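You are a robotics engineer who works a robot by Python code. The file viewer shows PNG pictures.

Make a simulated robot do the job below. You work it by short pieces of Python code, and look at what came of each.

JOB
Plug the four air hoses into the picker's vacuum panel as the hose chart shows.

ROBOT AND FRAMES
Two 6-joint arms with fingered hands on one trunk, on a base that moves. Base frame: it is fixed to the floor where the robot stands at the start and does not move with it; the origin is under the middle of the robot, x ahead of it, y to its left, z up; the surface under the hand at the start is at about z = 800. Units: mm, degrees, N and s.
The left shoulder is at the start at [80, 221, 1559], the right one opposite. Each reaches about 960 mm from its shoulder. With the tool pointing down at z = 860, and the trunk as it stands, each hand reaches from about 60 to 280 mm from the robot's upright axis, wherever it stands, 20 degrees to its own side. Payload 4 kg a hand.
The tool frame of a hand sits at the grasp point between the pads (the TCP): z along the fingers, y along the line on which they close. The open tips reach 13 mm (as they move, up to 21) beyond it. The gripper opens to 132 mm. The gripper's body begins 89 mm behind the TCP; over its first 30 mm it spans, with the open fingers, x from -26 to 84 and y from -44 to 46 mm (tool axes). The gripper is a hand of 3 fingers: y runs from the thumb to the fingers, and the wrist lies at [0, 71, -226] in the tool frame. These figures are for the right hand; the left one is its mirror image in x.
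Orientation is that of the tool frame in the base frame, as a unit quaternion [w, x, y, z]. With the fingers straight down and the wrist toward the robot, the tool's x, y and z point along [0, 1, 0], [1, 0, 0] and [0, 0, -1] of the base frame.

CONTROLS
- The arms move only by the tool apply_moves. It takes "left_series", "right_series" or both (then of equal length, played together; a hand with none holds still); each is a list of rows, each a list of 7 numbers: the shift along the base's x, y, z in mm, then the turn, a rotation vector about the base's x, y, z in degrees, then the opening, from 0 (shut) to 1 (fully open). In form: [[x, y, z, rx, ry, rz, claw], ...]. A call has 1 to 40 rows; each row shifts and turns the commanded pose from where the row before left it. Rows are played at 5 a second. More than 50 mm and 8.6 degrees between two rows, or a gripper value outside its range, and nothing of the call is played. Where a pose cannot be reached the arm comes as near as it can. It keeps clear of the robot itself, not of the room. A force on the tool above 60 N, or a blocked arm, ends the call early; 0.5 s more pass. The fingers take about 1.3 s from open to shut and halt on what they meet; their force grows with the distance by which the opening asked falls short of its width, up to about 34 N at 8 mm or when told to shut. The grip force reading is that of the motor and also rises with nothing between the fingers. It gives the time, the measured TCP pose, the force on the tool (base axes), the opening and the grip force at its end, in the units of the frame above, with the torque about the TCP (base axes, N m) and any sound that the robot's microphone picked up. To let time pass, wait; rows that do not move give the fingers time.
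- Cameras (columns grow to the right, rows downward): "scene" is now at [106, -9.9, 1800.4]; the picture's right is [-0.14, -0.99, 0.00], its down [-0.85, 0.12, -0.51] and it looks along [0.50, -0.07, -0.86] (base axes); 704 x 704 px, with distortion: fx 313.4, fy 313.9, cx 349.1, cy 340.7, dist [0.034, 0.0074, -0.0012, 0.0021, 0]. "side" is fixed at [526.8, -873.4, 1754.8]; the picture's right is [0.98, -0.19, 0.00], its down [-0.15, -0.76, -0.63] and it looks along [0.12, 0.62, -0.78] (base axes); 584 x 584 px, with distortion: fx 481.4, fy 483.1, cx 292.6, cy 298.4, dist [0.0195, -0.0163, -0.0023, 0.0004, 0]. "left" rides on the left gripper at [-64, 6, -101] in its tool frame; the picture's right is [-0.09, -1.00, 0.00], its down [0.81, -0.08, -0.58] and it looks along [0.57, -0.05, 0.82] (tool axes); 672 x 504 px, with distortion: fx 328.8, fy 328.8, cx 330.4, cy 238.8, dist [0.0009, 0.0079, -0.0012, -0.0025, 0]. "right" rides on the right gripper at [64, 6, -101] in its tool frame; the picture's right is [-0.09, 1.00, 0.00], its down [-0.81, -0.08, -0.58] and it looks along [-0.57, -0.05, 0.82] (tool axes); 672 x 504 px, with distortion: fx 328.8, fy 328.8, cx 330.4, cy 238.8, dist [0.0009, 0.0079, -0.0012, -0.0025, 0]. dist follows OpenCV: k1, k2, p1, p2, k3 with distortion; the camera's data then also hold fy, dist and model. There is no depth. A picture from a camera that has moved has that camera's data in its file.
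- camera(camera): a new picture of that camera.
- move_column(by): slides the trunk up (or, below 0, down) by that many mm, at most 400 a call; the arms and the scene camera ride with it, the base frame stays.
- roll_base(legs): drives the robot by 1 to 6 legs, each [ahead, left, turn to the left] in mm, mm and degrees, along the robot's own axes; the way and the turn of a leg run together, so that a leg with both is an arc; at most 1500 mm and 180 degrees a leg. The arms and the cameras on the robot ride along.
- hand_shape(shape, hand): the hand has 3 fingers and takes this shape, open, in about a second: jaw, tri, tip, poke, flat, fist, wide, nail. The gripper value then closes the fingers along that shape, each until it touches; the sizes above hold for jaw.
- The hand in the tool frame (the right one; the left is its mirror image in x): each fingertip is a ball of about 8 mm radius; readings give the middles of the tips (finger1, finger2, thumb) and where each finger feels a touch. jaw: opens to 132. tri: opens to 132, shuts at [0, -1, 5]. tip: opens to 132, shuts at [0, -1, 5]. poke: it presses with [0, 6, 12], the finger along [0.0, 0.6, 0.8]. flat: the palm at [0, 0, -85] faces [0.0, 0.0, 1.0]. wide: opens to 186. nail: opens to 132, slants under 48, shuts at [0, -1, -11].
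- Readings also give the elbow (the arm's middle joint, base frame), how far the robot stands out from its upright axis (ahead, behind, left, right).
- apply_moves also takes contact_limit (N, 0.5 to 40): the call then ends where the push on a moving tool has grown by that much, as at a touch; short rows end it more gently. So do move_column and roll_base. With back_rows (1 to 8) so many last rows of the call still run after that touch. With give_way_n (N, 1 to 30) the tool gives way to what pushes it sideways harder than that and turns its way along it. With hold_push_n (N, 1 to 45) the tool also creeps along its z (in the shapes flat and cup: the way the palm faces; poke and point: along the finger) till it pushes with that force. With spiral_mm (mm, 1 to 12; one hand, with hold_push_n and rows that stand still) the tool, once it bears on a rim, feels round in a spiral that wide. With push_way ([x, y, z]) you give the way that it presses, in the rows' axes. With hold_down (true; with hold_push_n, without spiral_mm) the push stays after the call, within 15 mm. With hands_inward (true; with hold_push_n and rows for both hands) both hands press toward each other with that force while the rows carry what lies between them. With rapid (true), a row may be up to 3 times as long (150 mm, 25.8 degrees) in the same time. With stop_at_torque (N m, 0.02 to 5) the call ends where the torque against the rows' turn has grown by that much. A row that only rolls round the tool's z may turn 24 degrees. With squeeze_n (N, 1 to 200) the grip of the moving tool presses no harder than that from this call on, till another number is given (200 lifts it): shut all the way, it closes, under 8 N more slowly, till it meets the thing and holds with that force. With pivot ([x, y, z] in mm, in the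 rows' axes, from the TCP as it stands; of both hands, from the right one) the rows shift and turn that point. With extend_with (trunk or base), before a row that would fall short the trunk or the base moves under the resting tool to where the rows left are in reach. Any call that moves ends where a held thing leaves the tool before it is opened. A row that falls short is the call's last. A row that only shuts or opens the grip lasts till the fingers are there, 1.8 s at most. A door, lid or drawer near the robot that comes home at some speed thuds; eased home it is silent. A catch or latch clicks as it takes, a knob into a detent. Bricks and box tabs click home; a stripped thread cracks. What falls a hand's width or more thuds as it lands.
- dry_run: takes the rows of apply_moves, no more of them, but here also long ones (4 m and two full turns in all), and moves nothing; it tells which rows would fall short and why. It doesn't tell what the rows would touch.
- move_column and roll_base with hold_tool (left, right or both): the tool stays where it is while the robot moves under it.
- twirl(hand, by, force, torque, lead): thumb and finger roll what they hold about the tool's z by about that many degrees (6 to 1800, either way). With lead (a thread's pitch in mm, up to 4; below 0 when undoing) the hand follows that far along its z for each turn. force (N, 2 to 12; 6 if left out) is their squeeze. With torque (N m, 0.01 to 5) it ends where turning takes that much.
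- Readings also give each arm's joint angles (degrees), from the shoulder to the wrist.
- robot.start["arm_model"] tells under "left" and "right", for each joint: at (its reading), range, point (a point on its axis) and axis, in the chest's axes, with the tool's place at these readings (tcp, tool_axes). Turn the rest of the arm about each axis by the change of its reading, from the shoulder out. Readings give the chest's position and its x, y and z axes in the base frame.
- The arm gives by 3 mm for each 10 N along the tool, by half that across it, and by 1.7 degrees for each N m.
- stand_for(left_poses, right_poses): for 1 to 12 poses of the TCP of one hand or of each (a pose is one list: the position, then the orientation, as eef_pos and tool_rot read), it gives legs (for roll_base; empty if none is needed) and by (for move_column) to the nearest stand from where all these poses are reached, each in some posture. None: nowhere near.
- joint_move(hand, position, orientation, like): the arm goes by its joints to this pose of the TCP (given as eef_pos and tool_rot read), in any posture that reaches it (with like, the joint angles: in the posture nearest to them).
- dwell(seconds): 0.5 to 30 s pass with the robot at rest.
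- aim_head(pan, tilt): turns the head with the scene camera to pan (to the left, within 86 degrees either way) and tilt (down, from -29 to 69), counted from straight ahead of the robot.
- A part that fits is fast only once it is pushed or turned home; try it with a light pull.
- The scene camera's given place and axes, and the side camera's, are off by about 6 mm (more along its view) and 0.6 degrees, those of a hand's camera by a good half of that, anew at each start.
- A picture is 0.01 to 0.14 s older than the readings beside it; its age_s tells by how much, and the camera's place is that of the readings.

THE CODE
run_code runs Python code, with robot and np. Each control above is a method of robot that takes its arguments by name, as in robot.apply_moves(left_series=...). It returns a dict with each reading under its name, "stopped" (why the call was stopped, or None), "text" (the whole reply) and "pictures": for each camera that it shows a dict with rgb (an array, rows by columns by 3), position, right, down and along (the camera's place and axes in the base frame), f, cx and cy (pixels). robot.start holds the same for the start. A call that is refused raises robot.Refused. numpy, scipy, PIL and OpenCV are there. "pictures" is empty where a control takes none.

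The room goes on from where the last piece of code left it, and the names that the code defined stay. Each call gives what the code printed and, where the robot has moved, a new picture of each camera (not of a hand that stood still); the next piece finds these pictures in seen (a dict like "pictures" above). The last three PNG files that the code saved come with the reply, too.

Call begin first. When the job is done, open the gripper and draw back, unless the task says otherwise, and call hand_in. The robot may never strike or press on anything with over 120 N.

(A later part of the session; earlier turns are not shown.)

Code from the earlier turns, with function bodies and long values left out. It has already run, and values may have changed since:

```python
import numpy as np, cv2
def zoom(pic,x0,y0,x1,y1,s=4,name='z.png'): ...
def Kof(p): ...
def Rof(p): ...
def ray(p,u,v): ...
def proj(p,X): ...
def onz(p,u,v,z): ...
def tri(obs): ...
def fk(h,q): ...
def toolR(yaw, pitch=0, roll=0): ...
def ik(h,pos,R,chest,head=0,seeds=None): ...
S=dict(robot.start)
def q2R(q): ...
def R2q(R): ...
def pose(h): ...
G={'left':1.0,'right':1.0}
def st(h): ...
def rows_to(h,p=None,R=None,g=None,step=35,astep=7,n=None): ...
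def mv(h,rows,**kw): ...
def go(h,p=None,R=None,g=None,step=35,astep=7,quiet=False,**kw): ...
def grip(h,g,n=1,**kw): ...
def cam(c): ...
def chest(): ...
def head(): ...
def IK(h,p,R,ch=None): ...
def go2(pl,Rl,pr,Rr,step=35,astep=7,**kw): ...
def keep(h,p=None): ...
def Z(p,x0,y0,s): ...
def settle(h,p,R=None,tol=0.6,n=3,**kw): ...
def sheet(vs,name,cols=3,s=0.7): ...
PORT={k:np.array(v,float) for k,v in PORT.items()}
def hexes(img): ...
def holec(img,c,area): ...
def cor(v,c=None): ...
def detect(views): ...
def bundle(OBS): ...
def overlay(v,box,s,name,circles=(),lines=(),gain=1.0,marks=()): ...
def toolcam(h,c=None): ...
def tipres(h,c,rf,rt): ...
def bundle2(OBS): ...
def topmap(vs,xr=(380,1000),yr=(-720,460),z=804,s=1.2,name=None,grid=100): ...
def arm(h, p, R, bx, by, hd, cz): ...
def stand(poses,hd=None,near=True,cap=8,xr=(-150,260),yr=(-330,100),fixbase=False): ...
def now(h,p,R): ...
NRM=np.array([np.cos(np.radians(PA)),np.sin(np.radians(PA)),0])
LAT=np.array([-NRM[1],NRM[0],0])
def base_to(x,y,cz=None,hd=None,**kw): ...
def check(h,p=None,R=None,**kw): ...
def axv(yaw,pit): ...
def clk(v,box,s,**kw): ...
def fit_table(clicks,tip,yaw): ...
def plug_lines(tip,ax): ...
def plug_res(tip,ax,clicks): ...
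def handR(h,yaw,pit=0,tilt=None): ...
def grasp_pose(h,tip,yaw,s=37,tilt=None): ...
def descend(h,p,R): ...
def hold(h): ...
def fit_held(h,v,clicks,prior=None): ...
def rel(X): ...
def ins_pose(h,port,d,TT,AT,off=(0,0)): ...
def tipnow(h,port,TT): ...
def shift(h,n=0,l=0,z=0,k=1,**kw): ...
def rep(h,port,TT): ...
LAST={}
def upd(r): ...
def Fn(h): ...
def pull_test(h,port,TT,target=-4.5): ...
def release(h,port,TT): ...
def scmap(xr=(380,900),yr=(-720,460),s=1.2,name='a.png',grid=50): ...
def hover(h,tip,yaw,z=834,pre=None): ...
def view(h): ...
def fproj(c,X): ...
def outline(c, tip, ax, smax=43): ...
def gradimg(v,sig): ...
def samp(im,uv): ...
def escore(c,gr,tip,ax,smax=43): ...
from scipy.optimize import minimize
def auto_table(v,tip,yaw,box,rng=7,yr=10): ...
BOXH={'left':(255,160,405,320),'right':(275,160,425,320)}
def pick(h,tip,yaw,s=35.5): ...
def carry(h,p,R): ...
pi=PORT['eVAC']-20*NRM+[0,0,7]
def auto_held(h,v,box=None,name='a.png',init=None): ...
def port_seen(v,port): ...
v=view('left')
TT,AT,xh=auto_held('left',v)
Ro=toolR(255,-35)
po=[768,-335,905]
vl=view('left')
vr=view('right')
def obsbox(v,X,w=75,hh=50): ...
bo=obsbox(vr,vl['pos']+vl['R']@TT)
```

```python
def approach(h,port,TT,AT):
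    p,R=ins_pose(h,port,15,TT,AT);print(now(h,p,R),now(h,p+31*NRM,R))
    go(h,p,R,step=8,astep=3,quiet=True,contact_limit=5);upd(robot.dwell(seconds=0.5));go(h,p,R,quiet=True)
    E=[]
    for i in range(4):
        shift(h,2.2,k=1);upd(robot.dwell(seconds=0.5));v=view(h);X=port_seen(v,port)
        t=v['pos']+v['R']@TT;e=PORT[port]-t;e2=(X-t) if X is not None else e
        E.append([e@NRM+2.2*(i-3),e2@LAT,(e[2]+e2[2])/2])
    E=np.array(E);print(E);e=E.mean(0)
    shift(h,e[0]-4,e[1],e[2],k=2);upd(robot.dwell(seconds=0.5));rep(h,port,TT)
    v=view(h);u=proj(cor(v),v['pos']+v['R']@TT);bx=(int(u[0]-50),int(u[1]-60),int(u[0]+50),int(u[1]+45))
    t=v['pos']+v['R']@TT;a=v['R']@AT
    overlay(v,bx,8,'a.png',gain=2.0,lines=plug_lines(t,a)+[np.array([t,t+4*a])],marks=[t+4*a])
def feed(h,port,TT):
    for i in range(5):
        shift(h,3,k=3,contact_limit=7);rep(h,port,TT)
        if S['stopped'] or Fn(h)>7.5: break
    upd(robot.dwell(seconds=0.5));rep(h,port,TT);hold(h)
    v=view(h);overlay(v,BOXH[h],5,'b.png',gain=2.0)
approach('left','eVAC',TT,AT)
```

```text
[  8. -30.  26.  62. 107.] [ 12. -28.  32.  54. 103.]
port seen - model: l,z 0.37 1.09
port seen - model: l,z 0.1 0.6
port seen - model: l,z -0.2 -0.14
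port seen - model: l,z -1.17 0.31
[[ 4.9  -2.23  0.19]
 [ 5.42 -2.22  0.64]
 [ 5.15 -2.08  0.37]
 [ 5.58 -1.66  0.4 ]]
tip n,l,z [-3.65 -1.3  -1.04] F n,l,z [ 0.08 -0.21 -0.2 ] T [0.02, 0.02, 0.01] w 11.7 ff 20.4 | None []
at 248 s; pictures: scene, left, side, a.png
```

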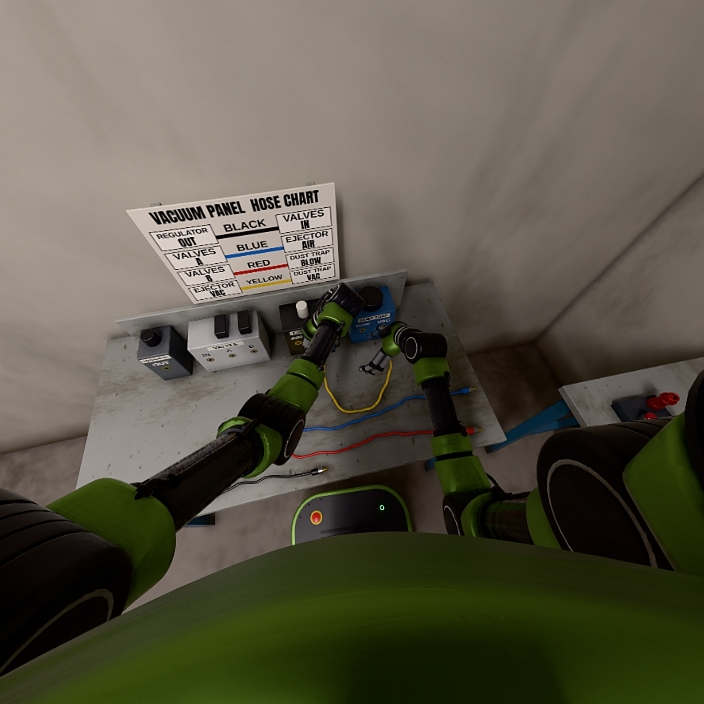

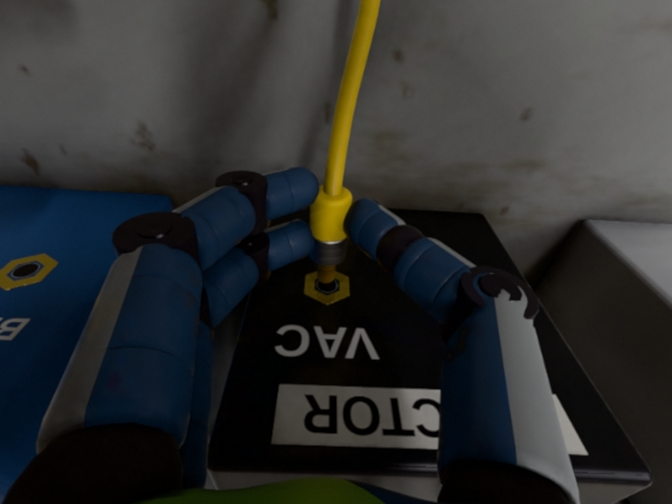

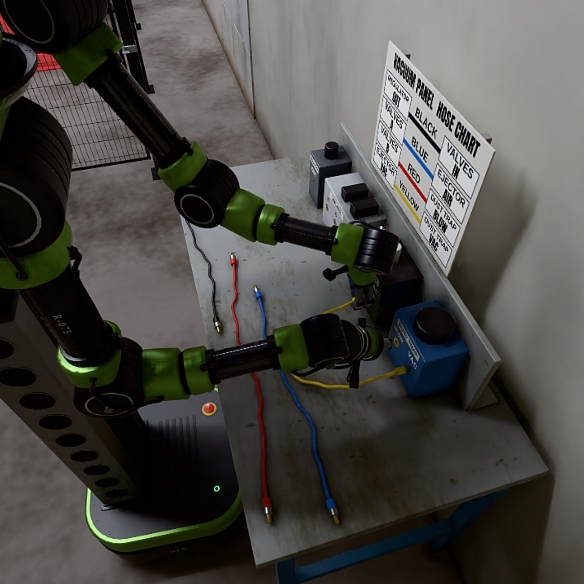

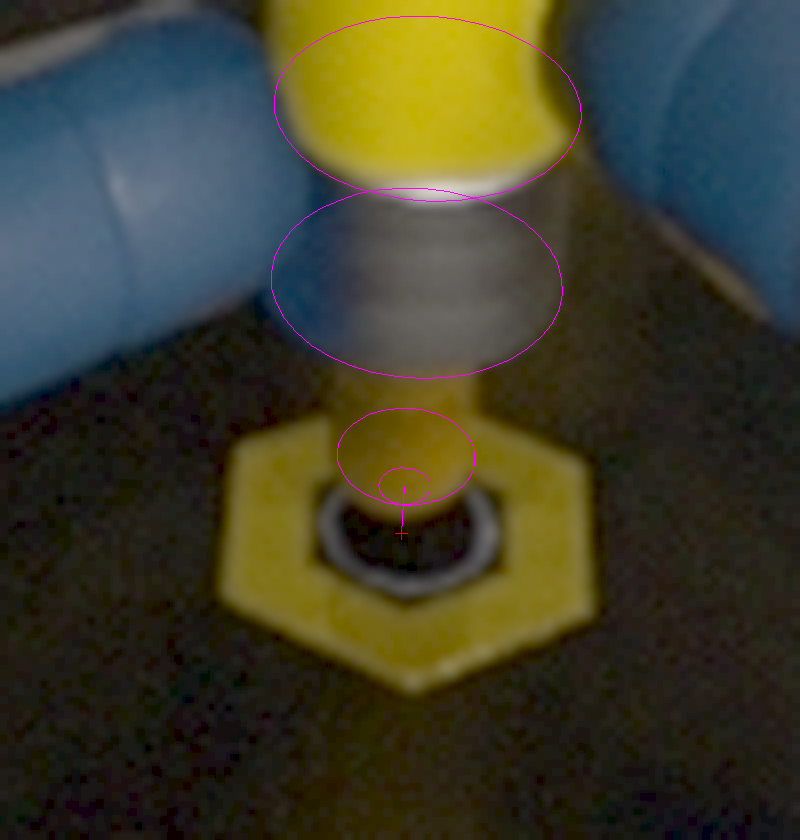

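```python
def home(h,port,TT,fmax=24):
    snapped=False
    for i in range(14):
        shift(h,2,k=2,contact_limit=12);rep(h,port,TT)
        if 'snap' in str(LAST.get('heard','')): snapped=True
        if S['stopped'] or Fn(h)>fmax or (snapped and Fn(h)>15) or S[h+'_grip_width']<8: break
    upd(robot.dwell(seconds=0.5));rep(h,port,TT);hold(h)
    if 'snap' in str(LAST.get('heard','')): snapped=True
    v=view(h);overlay(v,BOXH[h],5,'a.png',gain=2.0);print('SNAPPED',snapped);return snapped
feed('left','eVAC',TT)
if tipnow('left','eVAC',TT)[0]>6: ok=home('left','eVAC',TT)
```

```text
tip n,l,z [-0.41 -0.02  0.36] F n,l,z [ 0.42  0.16 -0.4 ] T [0.02, -0.02, 0.0] w 11.7 ff 19.8 | None []
tip n,l,z [ 0.67 -0.33  1.36] F n,l,z [0.56 0.55 0.  ] T [0.02, -0.03, 0.02] w 11.7 ff 20.2 | None []
tip n,l,z [ 5.06 -0.45  0.99] F n,l,z [-1.36  0.44 -0.2 ] T [0.01, 0.01, 0.02] w 11.8 ff 13.8 | None []
tip n,l,z [ 6.62 -0.08  0.09] F n,l,z [-3.75 -0.33  0.2 ] T [-0.03, 0.03, -0.02] w 11.2 ff 20.0 | None []
tip n,l,z [9.85 0.36 0.71] F n,l,z [-3.04 -1.3  -1.1 ] T [-0.02, 0.05, 0.02] w 11.3 ff 20.5 | None []
tip n,l,z [10.02  0.04  0.71] F n,l,z [-3.28  0.33 -0.1 ] T [0.0, 0.03, -0.02] w 11.3 ff 19.6 | None []
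w 11.3 ff 19.6 tips [[-11.6, 12.1, 4.4], [12.0, 10.1, 5.3], [0.3, -13.7, 3.9]] touch [[-9.8, 7.0, 5.9], [11.3, 5.8, 6.4], [0.1, -8.5, 5.3]] stop None
tip n,l,z [10.45  0.3   0.91] F n,l,z [-5.02 -0.   -0.8 ] T [0.02, 0.05, 0.0] w 11.3 ff 19.8 | None []
tip n,l,z [12.01 -0.05 -1.17] F n,l,z [-6.96 -0.21 -0.5 ] T [0.0, 0.07, 0.03] w 11.3 ff 19.8 | None []
tip n,l,z [12.71  1.    1.04] F n,l,z [-9.04 -1.01  0.2 ] T [-0.01, 0.04, -0.03] w 11.5 ff 19.3 | None []
tip n,l,z [13.65  0.61 -1.12] F n,l,z [-13.89  -1.23   1.1 ] T [0.04, 0.05, -0.01] w 11.5 ff 19.9 | None []
>> heard: snap
tip n,l,z [17.44  0.12 -1.53] F n,l,z [-10.46  -0.06   1.2 ] T [0.02, 0.06, 0.03] w 11.5 ff 20.3 | None [('heard', 'snap')]
tip n,l,z [19.43 -1.08 -0.53] F n,l,z [-11.6    0.56   1.2 ] T [0.02, 0.09, 0.05] w 11.5 ff 19.6 | None []
tip n,l,z [19.72 -1.19 -0.12] F n,l,z [-13.1    1.61   0.1 ] T [0.07, 0.1, -0.01] w 11.6 ff 20.1 | None []
tip n,l,z [19.71  0.03  0.73] F n,l,z [-18.86   2.38   4.5 ] T [0.02, 0.05, -0.02] w 11.6 ff 20.6 | None []
tip n,l,z [19.82  0.12  0.73] F n,l,z [-18.56   2.35   3.6 ] T [0.03, 0.06, -0.11] w 11.6 ff 19.9 | None []
w 11.6 ff 19.9 tips [[-11.5, 12.0, 4.9], [12.1, 11.8, 4.4], [0.1, -14.4, 2.7]] touch [[-12.4, 6.6, 5.9], [13.3, 7.2, 5.4], [0.3, -7.3, 5.3]] stop None
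SNAPPED True
at 260 s; pictures: scene, left, side, b.png, a.png
```

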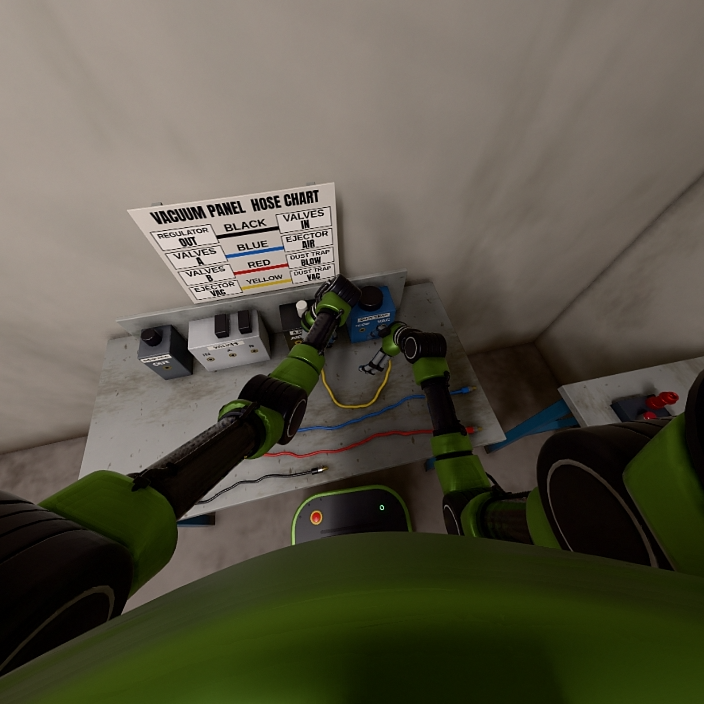

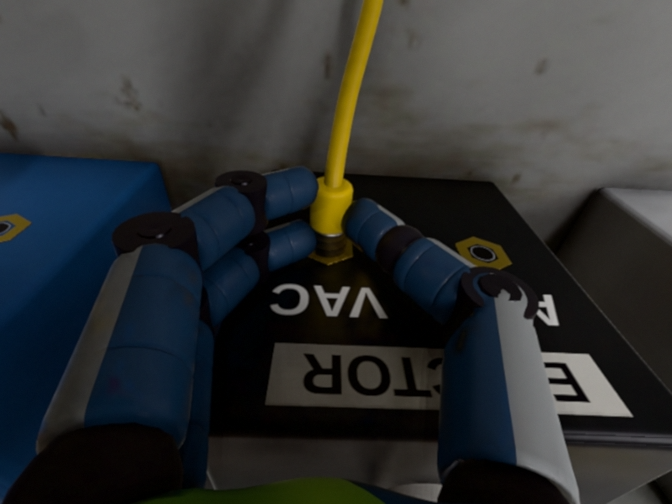

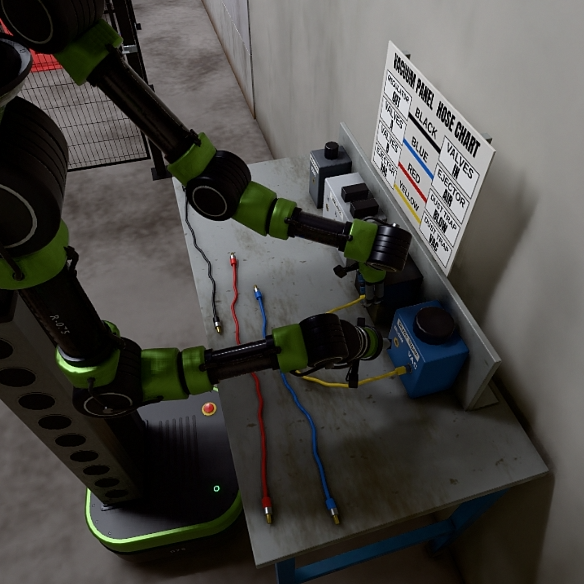

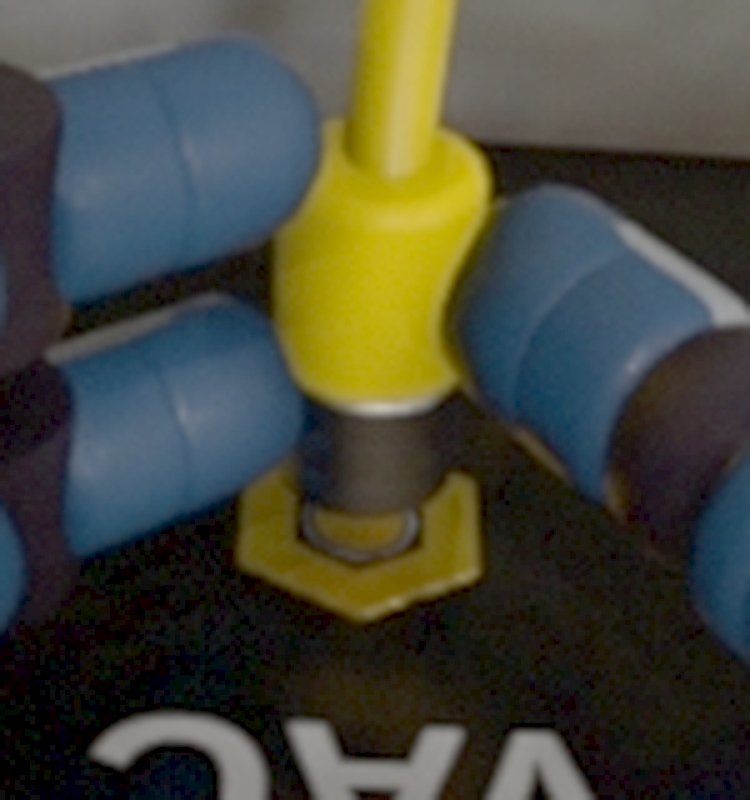

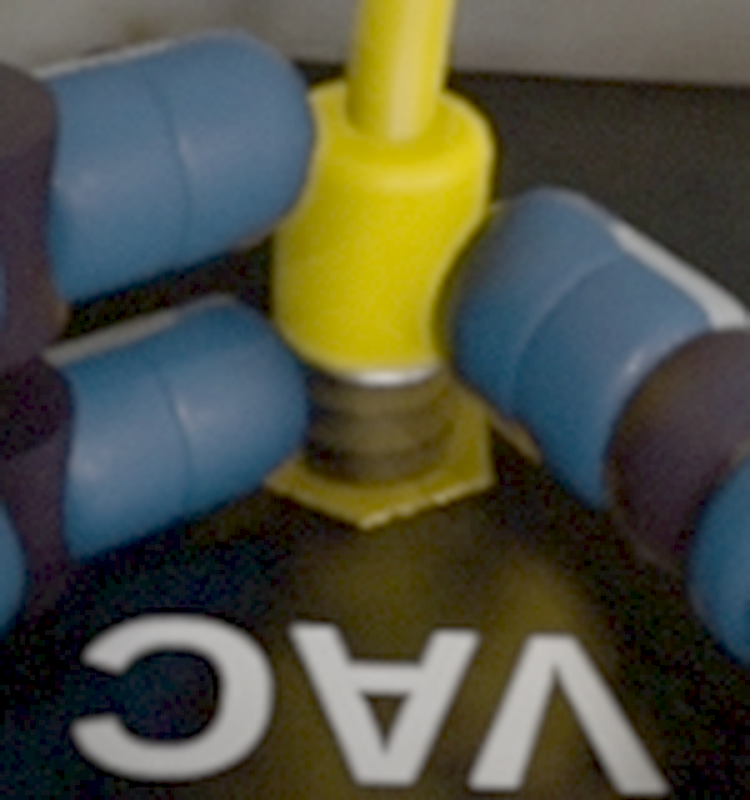

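```python
pull_test('left','eVAC',TT)
release('left','eVAC',TT)
upd(robot.dwell(seconds=0.5))
vr=view('right');vl=view('left')
overlay(vr,obsbox(vr,PORT['eVAC']-15*NRM,50,35),10,'a.png',gain=2.0,lines=plug_lines(PORT['eVAC']+15*NRM,NRM));
```

```text
tip n,l,z [19.58  0.1   1.06] F n,l,z [-10.45   1.04   3.1 ] T [0.04, 0.06, -0.06] w 11.6 ff 20.1 | None []
tip n,l,z [17.85 -0.6   4.72] F n,l,z [0.98 0.81 8.1 ] T [0.04, 0.0, -0.03] w 10.5 ff 5.0 | None []
tip n,l,z [17.84  0.23  5.62] F n,l,z [1.76 0.53 6.7 ] T [0.03, -0.03, -0.04] w 10.5 ff 5.4 | None []
tip n,l,z [17.83  0.13  5.62] F n,l,z [1.31 1.07 6.4 ] T [0.07, -0.04, -0.01] w 10.5 ff 5.0 | None []
tip n,l,z [15.25  0.39  4.32] F n,l,z [1.35 0.47 5.8 ] T [0.03, -0.03, -0.01] w 9.8 ff 4.6 | None []
tip n,l,z [13.92  0.22  4.22] F n,l,z [1.91 1.02 5.4 ] T [-0.01, -0.02, -0.04] w 9.7 ff 5.0 | None []
tip n,l,z [12.78  0.83  4.22] F n,l,z [1.71 1.04 4.6 ] T [0.01, 0.0, -0.05] w 9.6 ff 5.1 | None []
tip n,l,z [10.63 -0.66  2.4 ] F n,l,z [2.43 2.17 5.3 ] T [0.06, -0.04, 0.01] w 9.7 ff 4.8 | None []
COMING OUT
tip n,l,z [13.57  0.19  3.03] F n,l,z [-6.72  1.17  5.7 ] T [0.04, 0.02, -0.03] w 10.0 ff 4.8 | None []
tip n,l,z [12.56  0.65  3.12] F n,l,z [-0.77  0.38  6.2 ] T [0.02, -0.03, -0.03] w 9.7 ff 5.0 | None []
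left pos [ 828.4 -199.4  886.1] yaw 3.6 z [ 0.05  0.   -1.  ] F [-0.5, 0.3, 0.4] T [-0.01, -0.02, -0.02] w 34.7 ff 0.0 q [-28.5, 31.0, 0.0, 56.1, -36.1, -105.2, -61.3] stop None
left pos [ 777.1 -204.5  918.6] yaw 3.7 z [ 0.05  0.   -1.  ] F [0.9, -0.4, -1.0] T [0.01, 0.06, 0.0] w 35.2 ff 0.0 q [-31.5, 22.5, 0.0, 74.9, -37.6, -115.2, -65.4] stop None
at 277 s; pictures: scene, left, side, a.png
```

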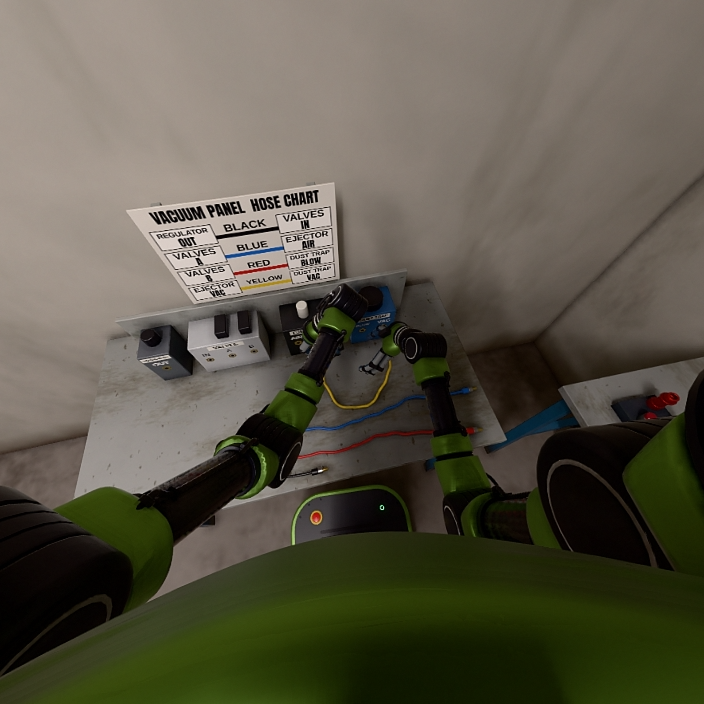

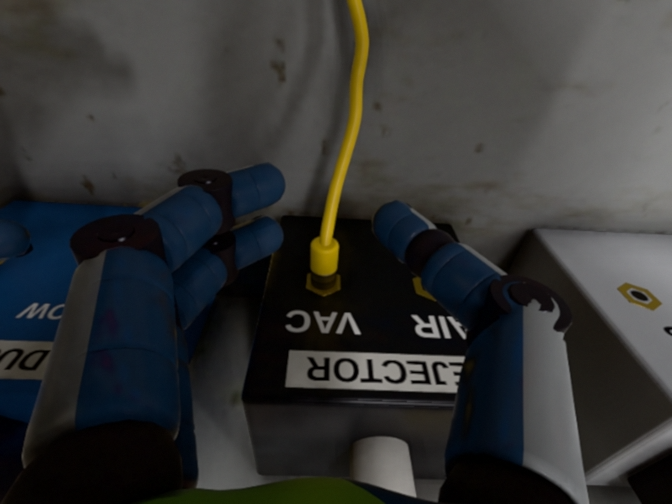

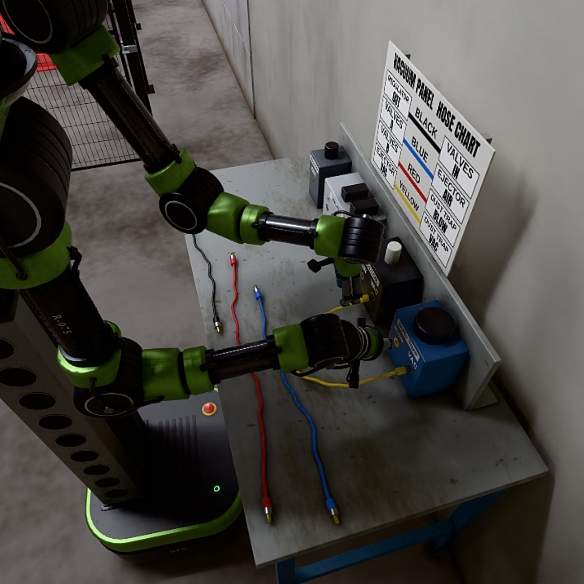

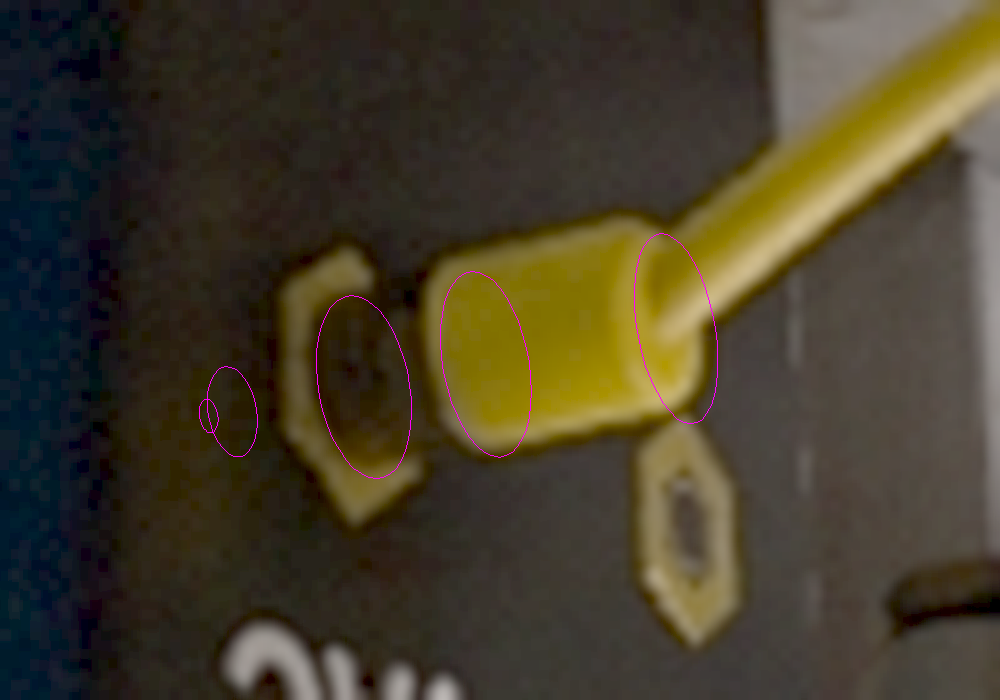

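```python
go('right',[700,-480,940],toolR(200,-25),g=0.3,quiet=True,step=25)
go('left',[660,0,900],toolR(5,20),quiet=True,step=25);st('left');st('right')
scmap()
stand([('left',[592,-86,834],toolR(96,1))],xr=(-150,240))
stand([('left',PORT['A']-21*NRM+[0,0,7],toolR(0,2))],xr=(-150,240),cap=14)
stand([('left',[592,-86,834],toolR(96,1)),('left',PORT['A']-21*NRM+[0,0,7],toolR(0,2))],xr=(-150,240))
```

```text
left pos [658.3  -1.9 903.3] yaw 4.9 z [ 0.34  0.03 -0.94] F [-0.1, 0.6, -0.4] T [0.03, 0.02, 0.02] w 35.2 ff 0.2 q [-15.5, -16.3, 0.0, 115.2, -43.8, -94.6, -68.2] stop None
right pos [ 699.7 -479.5  940. ] yaw -160.1 z [ 0.4   0.15 -0.9 ] F [0.6, 0.7, 0.3] T [-0.03, -0.02, 0.0] w 38.7 ff 0.1 q [0.1, -17.9, 0.0, 121.4, -31.8, -69.8, -98.1] stop None
stand 230.0 -180.0 0.4 1580.0 margin 8.0 [[8.0, -20.0, 4.0, 66.0, 107.0]]
stand 240.0 -230.0 0.4 1470.0 margin 23.5 [[24.0, 0.0, 15.0, 79.0, 91.0]]
stand 230.0 -180.0 0.4 1580.0 margin 8.0 [[8.0, -20.0, 4.0, 66.0, 107.0], [14.0, -5.0, 22.0, 50.0, 78.0]]
at 282 s; pictures: scene, right, left, side, a.png
```

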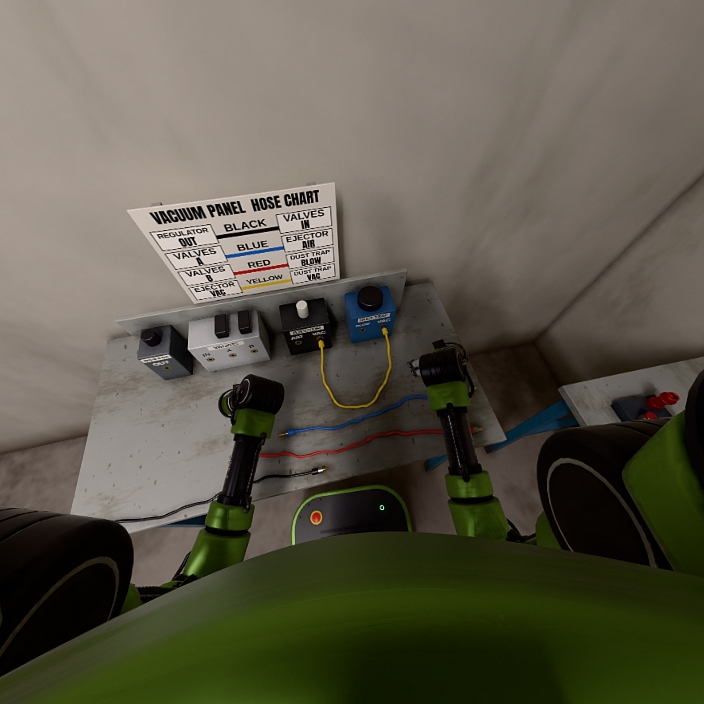

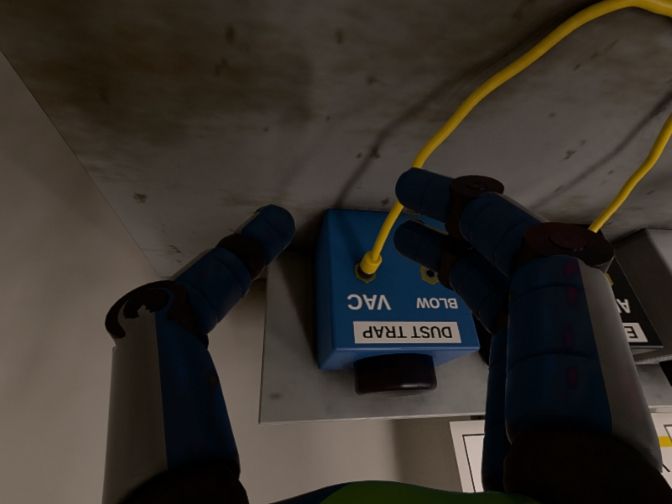

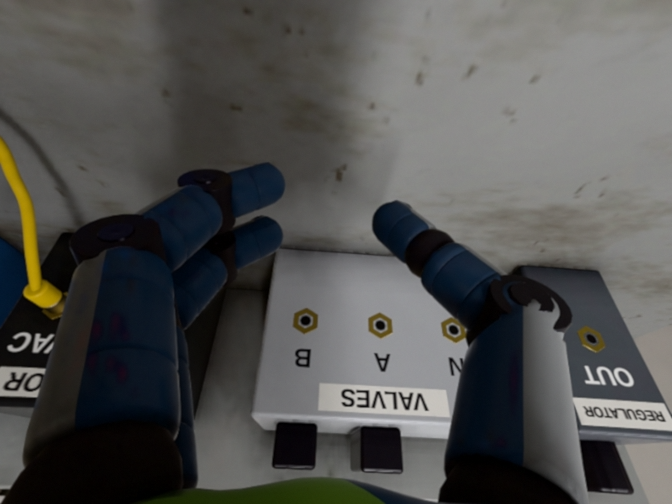

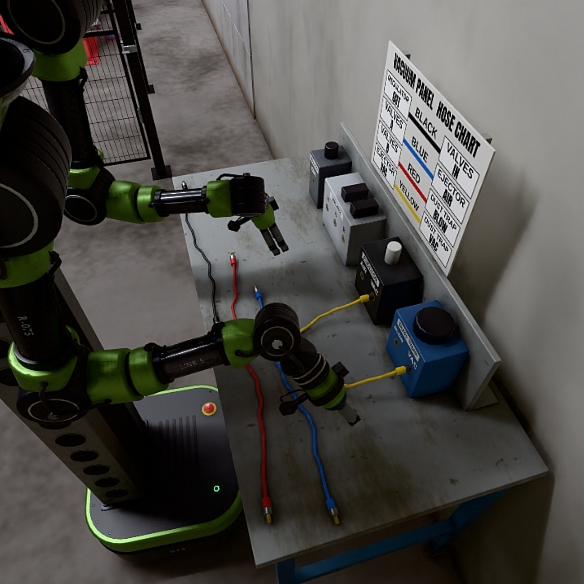

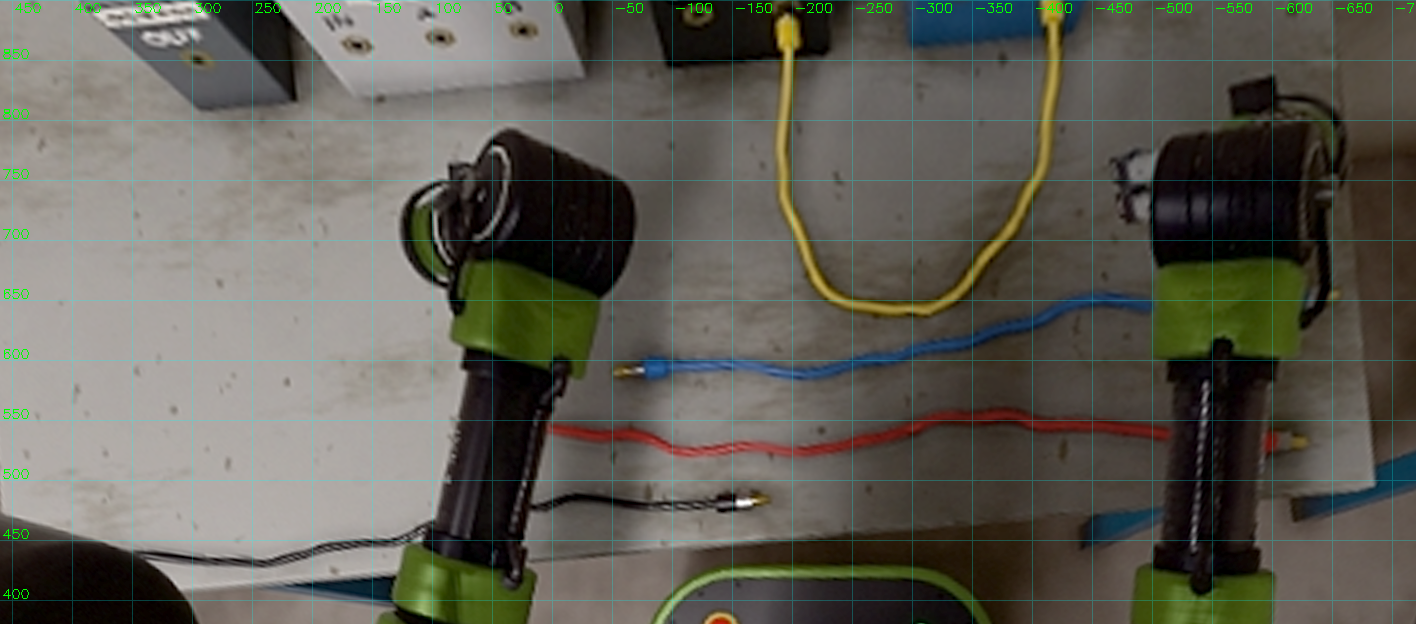

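```python
zoom(seen['scene'],120,175,350,310,5,'b.png')
base_to(225,-180,1580)
v,box=hover('left',(589,-50),96)
tip,yaw=auto_table(v,(589,-50),96,box)
```

```text
base [222.3, -179.8, 0.3] [225.6, -179.3, 1579.7] None
every row is in reach
every row is in reach
left pos [589.9 -85.5 836.6] yaw 96.2 z [ 0.01  0.02 -1.  ] F [0.3, -0.1, 0.3] T [-0.02, -0.03, -0.02] w 37.7 ff 0.1 q [-20.0, 4.3, 0.0, 67.0, 16.0, -107.6, 26.0] stop None
plug [586.54 -51.    96.69] score 1.0880225690132581
at 291 s; pictures: scene, right, left, side, b.png, a.png
```

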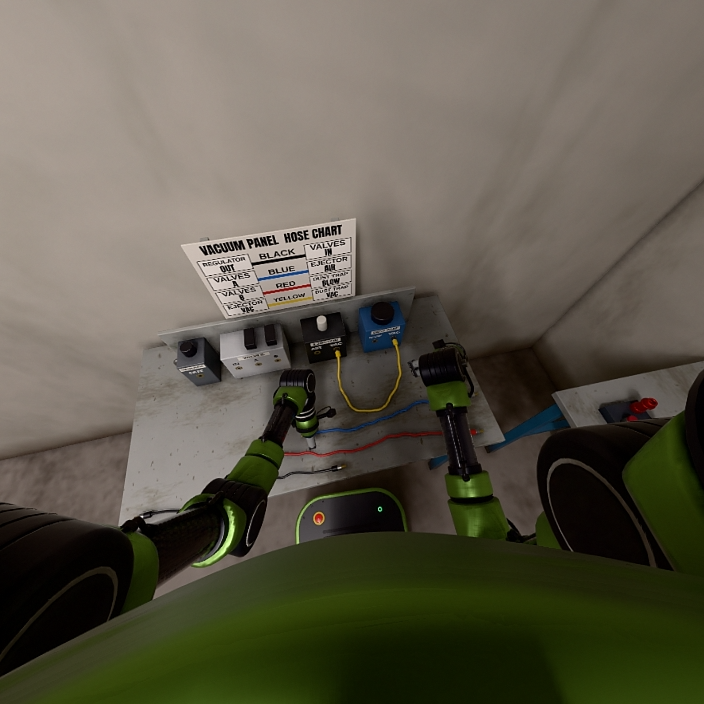

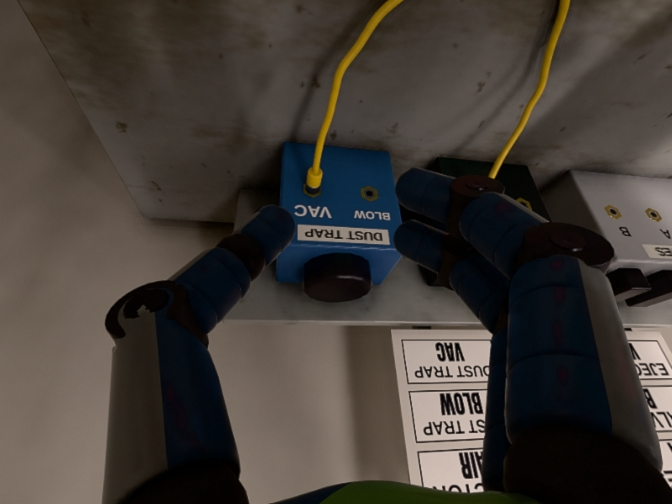

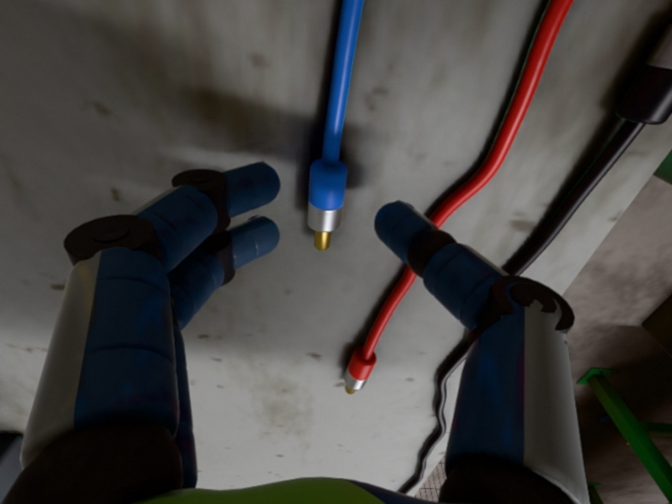

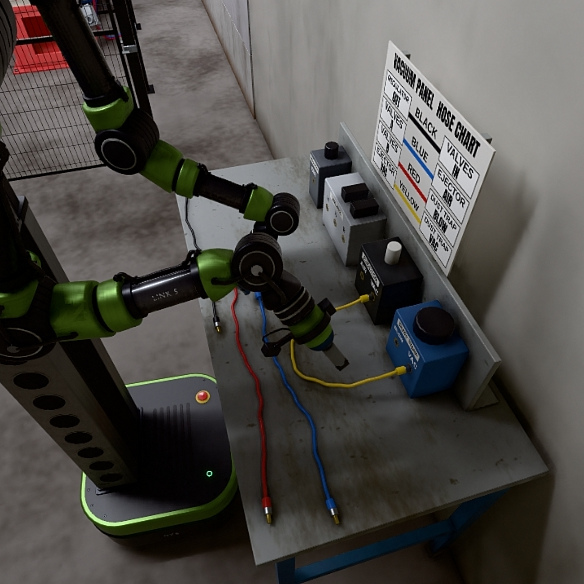

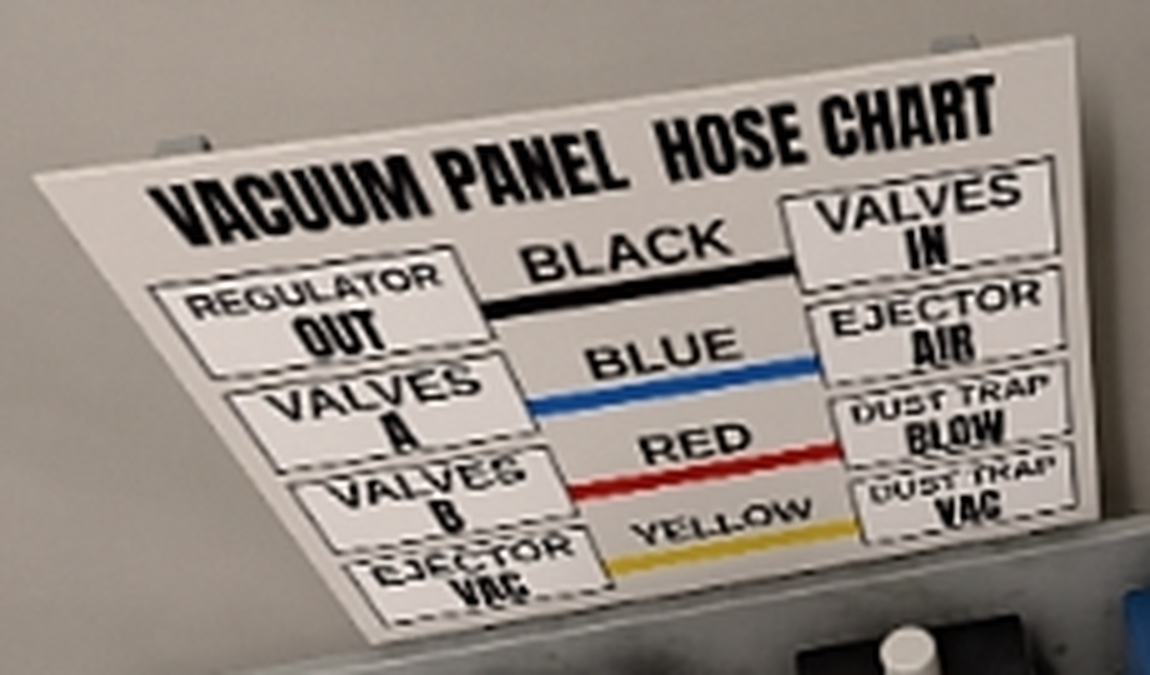

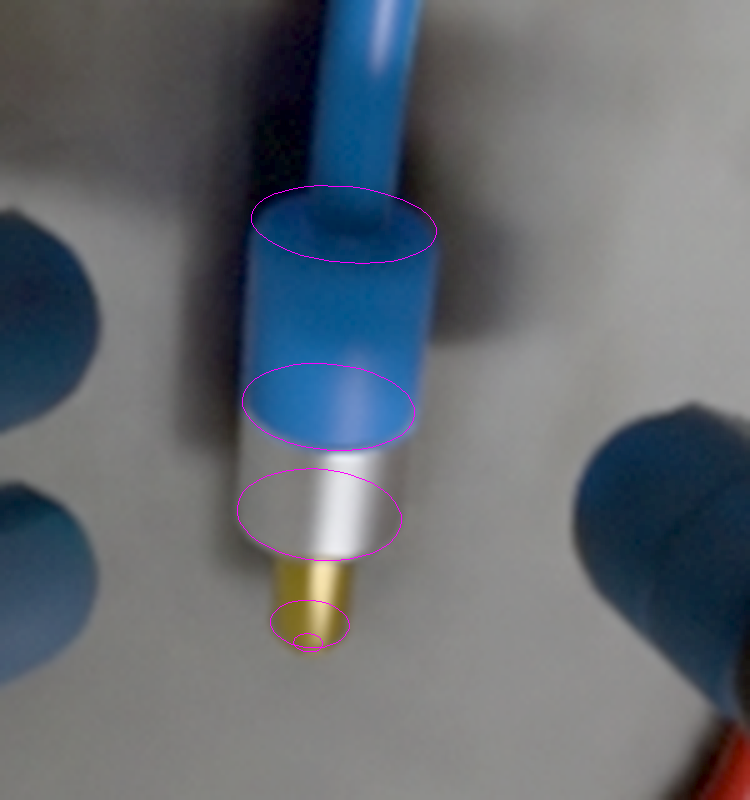

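```python
def pick(h,tip,yaw,s=37,sq=(14,20)):
    p,R=grasp_pose(h,tip,yaw,s=s);G[h]=0.24
    p0,_=pose(h);go(h,[p[0],p[1],min(p0[2],828)],R,step=8,astep=3,quiet=True);upd(robot.dwell(seconds=0.5))
    go(h,p+[0,0,4],R,step=5,quiet=True,contact_limit=5)
    for i in range(3):
        mv(h,[[0,0,0,0,0,0,G[h]]]*7,hold_push_n=4);st(h)
        if pose(h)[0][2]>817.5: print('too high',S.get(h+'_touch'));return False
        v=view(h);dz=np.array([0,0,815-v['pos'][2]]);v['pos']=v['pos']+dz;v['position']=v['position']+dz
        tip,yaw=auto_table(v,tip,yaw,BOXH[h],rng=2.8,yr=4)
        p,R=grasp_pose(h,tip,yaw,s=s);e=p-v['pos'];et=v['R'].T@e;print('err',et)
        if abs(et[0])<0.7 and abs(et[1])<1.3 or i==2: break
        mv(h,[[0,0,4,0,0,0,G[h]],[float(e[0]),float(e[1]),0,0,0,0,G[h]],[0,0,0,0,0,0,G[h]]])
    G[h]=0
    mv(h,[[0,0,0,0,0,0,0]]*4,hold_push_n=4,squeeze_n=10);st(h);hold(h)
    mv(h,[[0,0,4,0,0,0,0]]*3);hold(h)
    for q in sq: mv(h,[[0,0,0,0,0,0,0]]*4,squeeze_n=q)
    upd(robot.dwell(seconds=1));st(h);hold(h)
    v=view(h);return auto_held(h,v,name='b.png')
res=pick('left',tip,yaw)
```

```text
left pos [590.7 -88.5 814.2] yaw 96.8 z [ 0.    0.02 -1.  ] F [-0.8, 1.6, 5.0] T [-0.03, -0.02, 0.0] w 32.3 ff 0.0 q [-20.1, 6.9, 0.0, 59.6, 16.1, -102.9, 25.2] stop None
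plug [584.79 -51.38  96.75] score 1.088141428112955
err [ 0.48 -1.51  0.  ]
left pos [589.8 -87.7 815.8] yaw 96.6 z [-0.    0.02 -1.  ] F [-0.7, 1.8, 5.1] T [-0.01, 0.12, -0.03] w 31.4 ff 0.1 q [-20.0, 6.8, 0.0, 59.7, 16.1, -103.2, 25.1] stop None
plug [585.37 -51.5   96.37] score 1.0820801070390818
err [-0.61 -0.39 -0.01]
left pos [589.4 -87.5 815.5] yaw 96.7 z [ 0.    0.02 -1.  ] F [0.9, 0.5, 4.4] T [0.01, 0.03, -0.04] w 11.2 ff 9.9 q [-20.1, 6.5, 0.0, 60.1, 16.0, -103.0, 25.2] stop None
w 11.2 ff 9.9 tips [[-12.0, 15.2, 4.6], [12.3, 13.6, 5.2], [-0.3, -13.0, 3.8]] touch [[-9.7, 10.6, 6.4], [10.9, 8.2, 6.9], [0.6, -7.7, 5.5]] stop None
w 10.2 ff 6.9 tips [[-12.0, 15.2, 4.6], [12.1, 14.3, 6.0], [0.0, -14.5, 4.6]] touch [[-9.1, 8.9, 5.8], [11.5, 7.6, 7.1], [0.0, -6.9, 5.4]] stop None
left pos [592.5 -87.6 825.9] yaw 96.7 z [ 0.    0.02 -1.  ] F [-0.3, 0.0, 0.2] T [-0.02, 0.02, 0.03] w 11.2 ff 13.6 q [-20.1, 5.6, 0.0, 63.4, 16.2, -105.3, 25.9] stop None
w 11.2 ff 13.6 tips [[-12.8, 14.2, 4.7], [11.7, 12.7, 5.2], [0.0, -13.6, 4.4]] touch [[-9.5, 10.5, 5.0], [11.1, 8.5, 6.1], [1.1, -7.1, 5.6]] stop None
held [36.88 -2.56  8.24 -5.38  1.89] mid [0.06 0.91 7.03] score 1.0362751558356336 [np.float64(1.036), np.float64(1.036), np.float64(1.036), np.float64(0.943), np.float64(1.036)]
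at 303 s; pictures: scene, left, side, a.png, b.png
```

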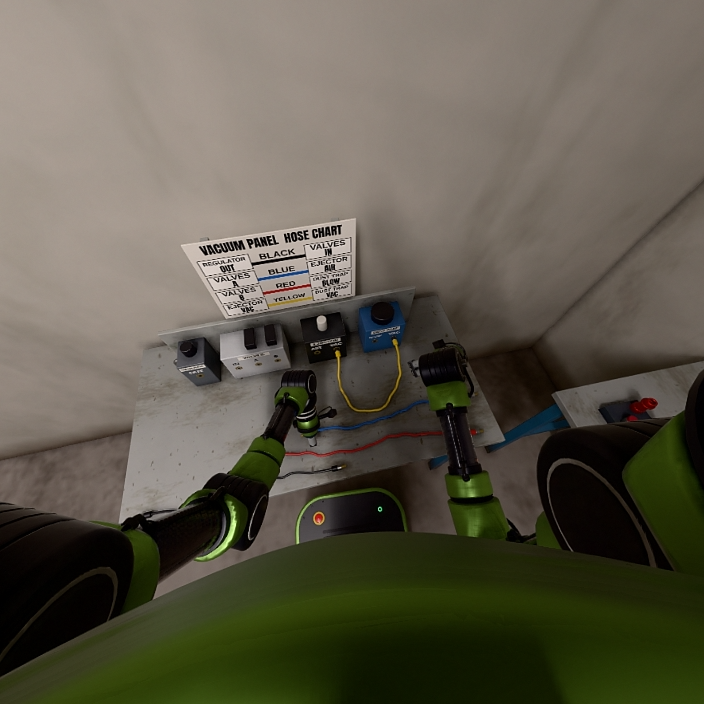

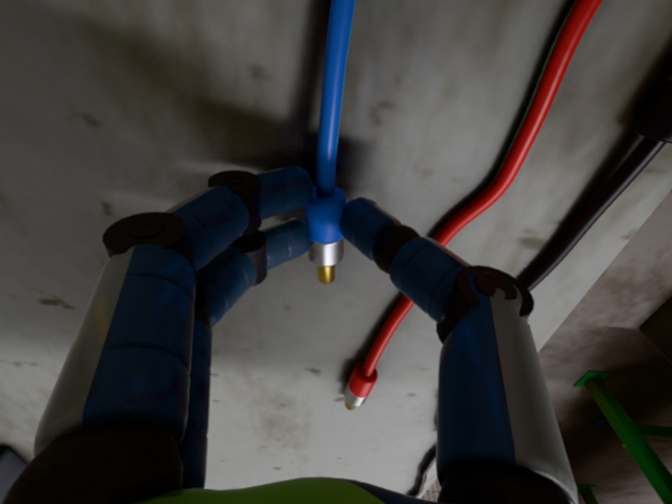

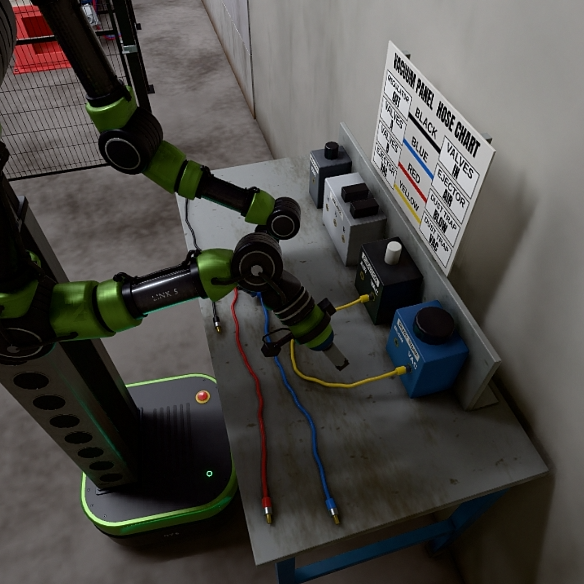

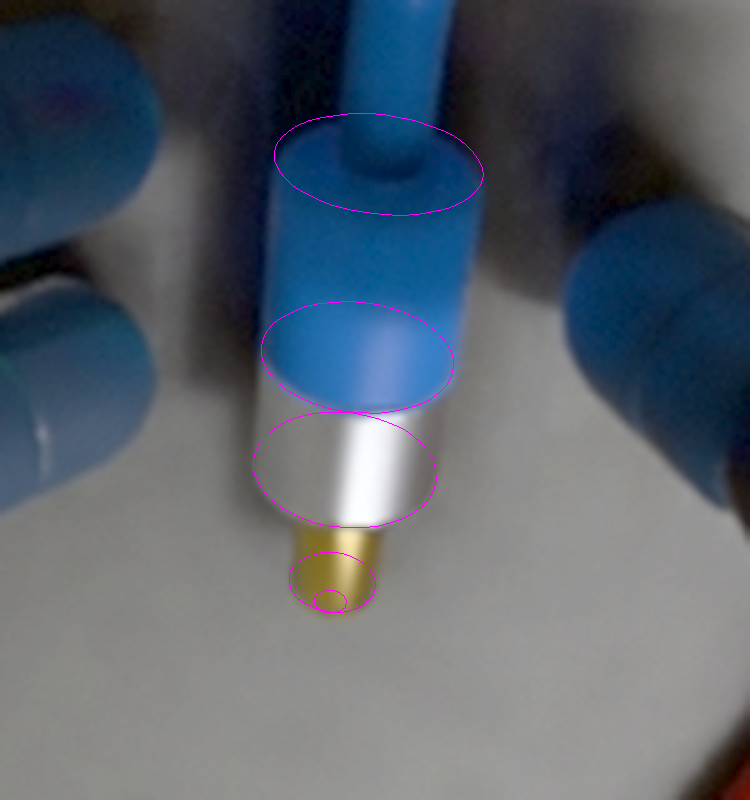

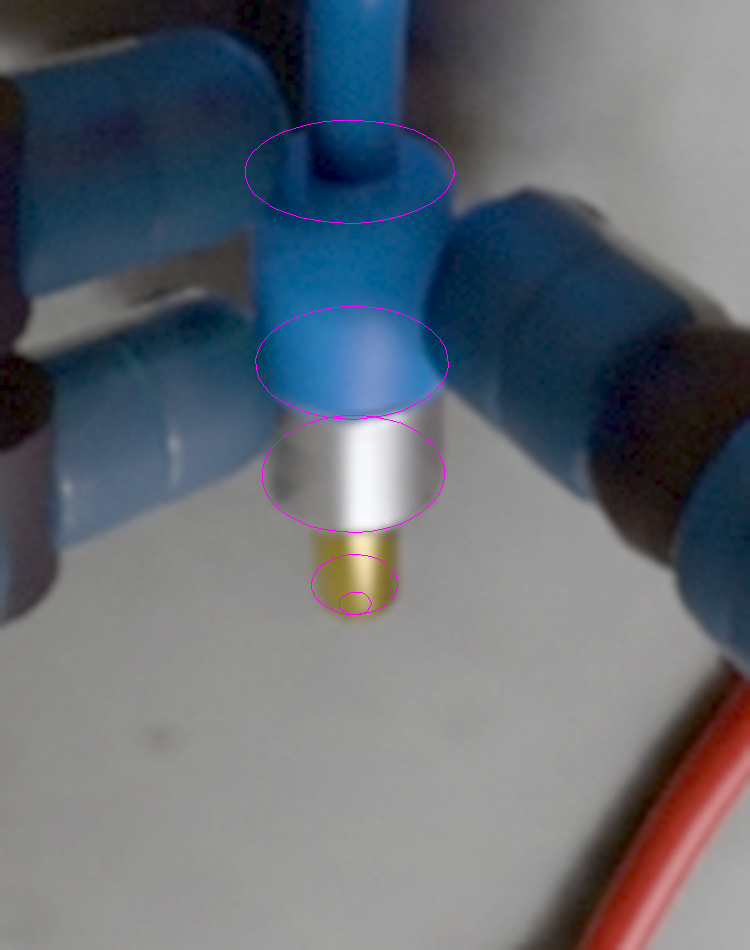

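```python
carry('left',[690,30,845],toolR(55,1)) and carry('left',[765,66,882],toolR(0.5,2))
upd(robot.dwell(seconds=0.6));v=view('left')
TT,AT,xh=auto_held('left',v);port_seen(v,'A');print(now('left',*ins_pose('left','A',-18,TT,AT)))
```

```text
[ 12.  -7.  17.  51. 103.]
every row is in reach
left pos [688.2  30.8 844.9] yaw 54.9 z [ 0.    0.01 -1.  ] F [-0.5, -0.4, -0.2] T [-0.01, 0.03, 0.0] w 11.1 ff 13.8 q [-7.9, 16.2, 0.0, 52.4, -18.7, -104.5, -26.1] stop None
w 11.1 ff 13.8 tips [[-12.8, 14.2, 4.7], [11.7, 12.7, 5.2], [0.0, -13.6, 4.4]] touch [[-8.8, 10.1, 4.7], [10.9, 8.5, 6.8], [1.4, -6.5, 5.3]] stop None
[19. -6. 16. 60. 81.]
every row is in reach
left pos [765.2  66.8 883.6] yaw 0.5 z [ 0.04  0.   -1.  ] F [0.0, -0.1, -0.1] T [0.03, 0.02, 0.03] w 11.2 ff 13.6 q [-6.5, 15.0, 0.0, 61.2, -40.5, -82.0, -74.6] stop None
w 11.2 ff 13.6 tips [[-11.7, 13.8, 4.6], [11.7, 12.7, 5.2], [0.0, -13.6, 4.4]] touch [[-7.7, 9.7, 5.1], [11.1, 7.2, 5.9], [0.8, -6.9, 4.2]] stop None
held [ 36.62  -6.38   7.63 -11.55   1.21] mid [0.38 1.03 6.87] score 1.0502623108577116 [np.float64(1.048), np.float64(1.05), np.float64(1.049), np.float64(1.05), np.float64(1.05)]
port seen - model: l,z 0.8 2.17
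[13. -5. 23. 49. 75.]
at 311 s; pictures: scene, left, side, a.png
```

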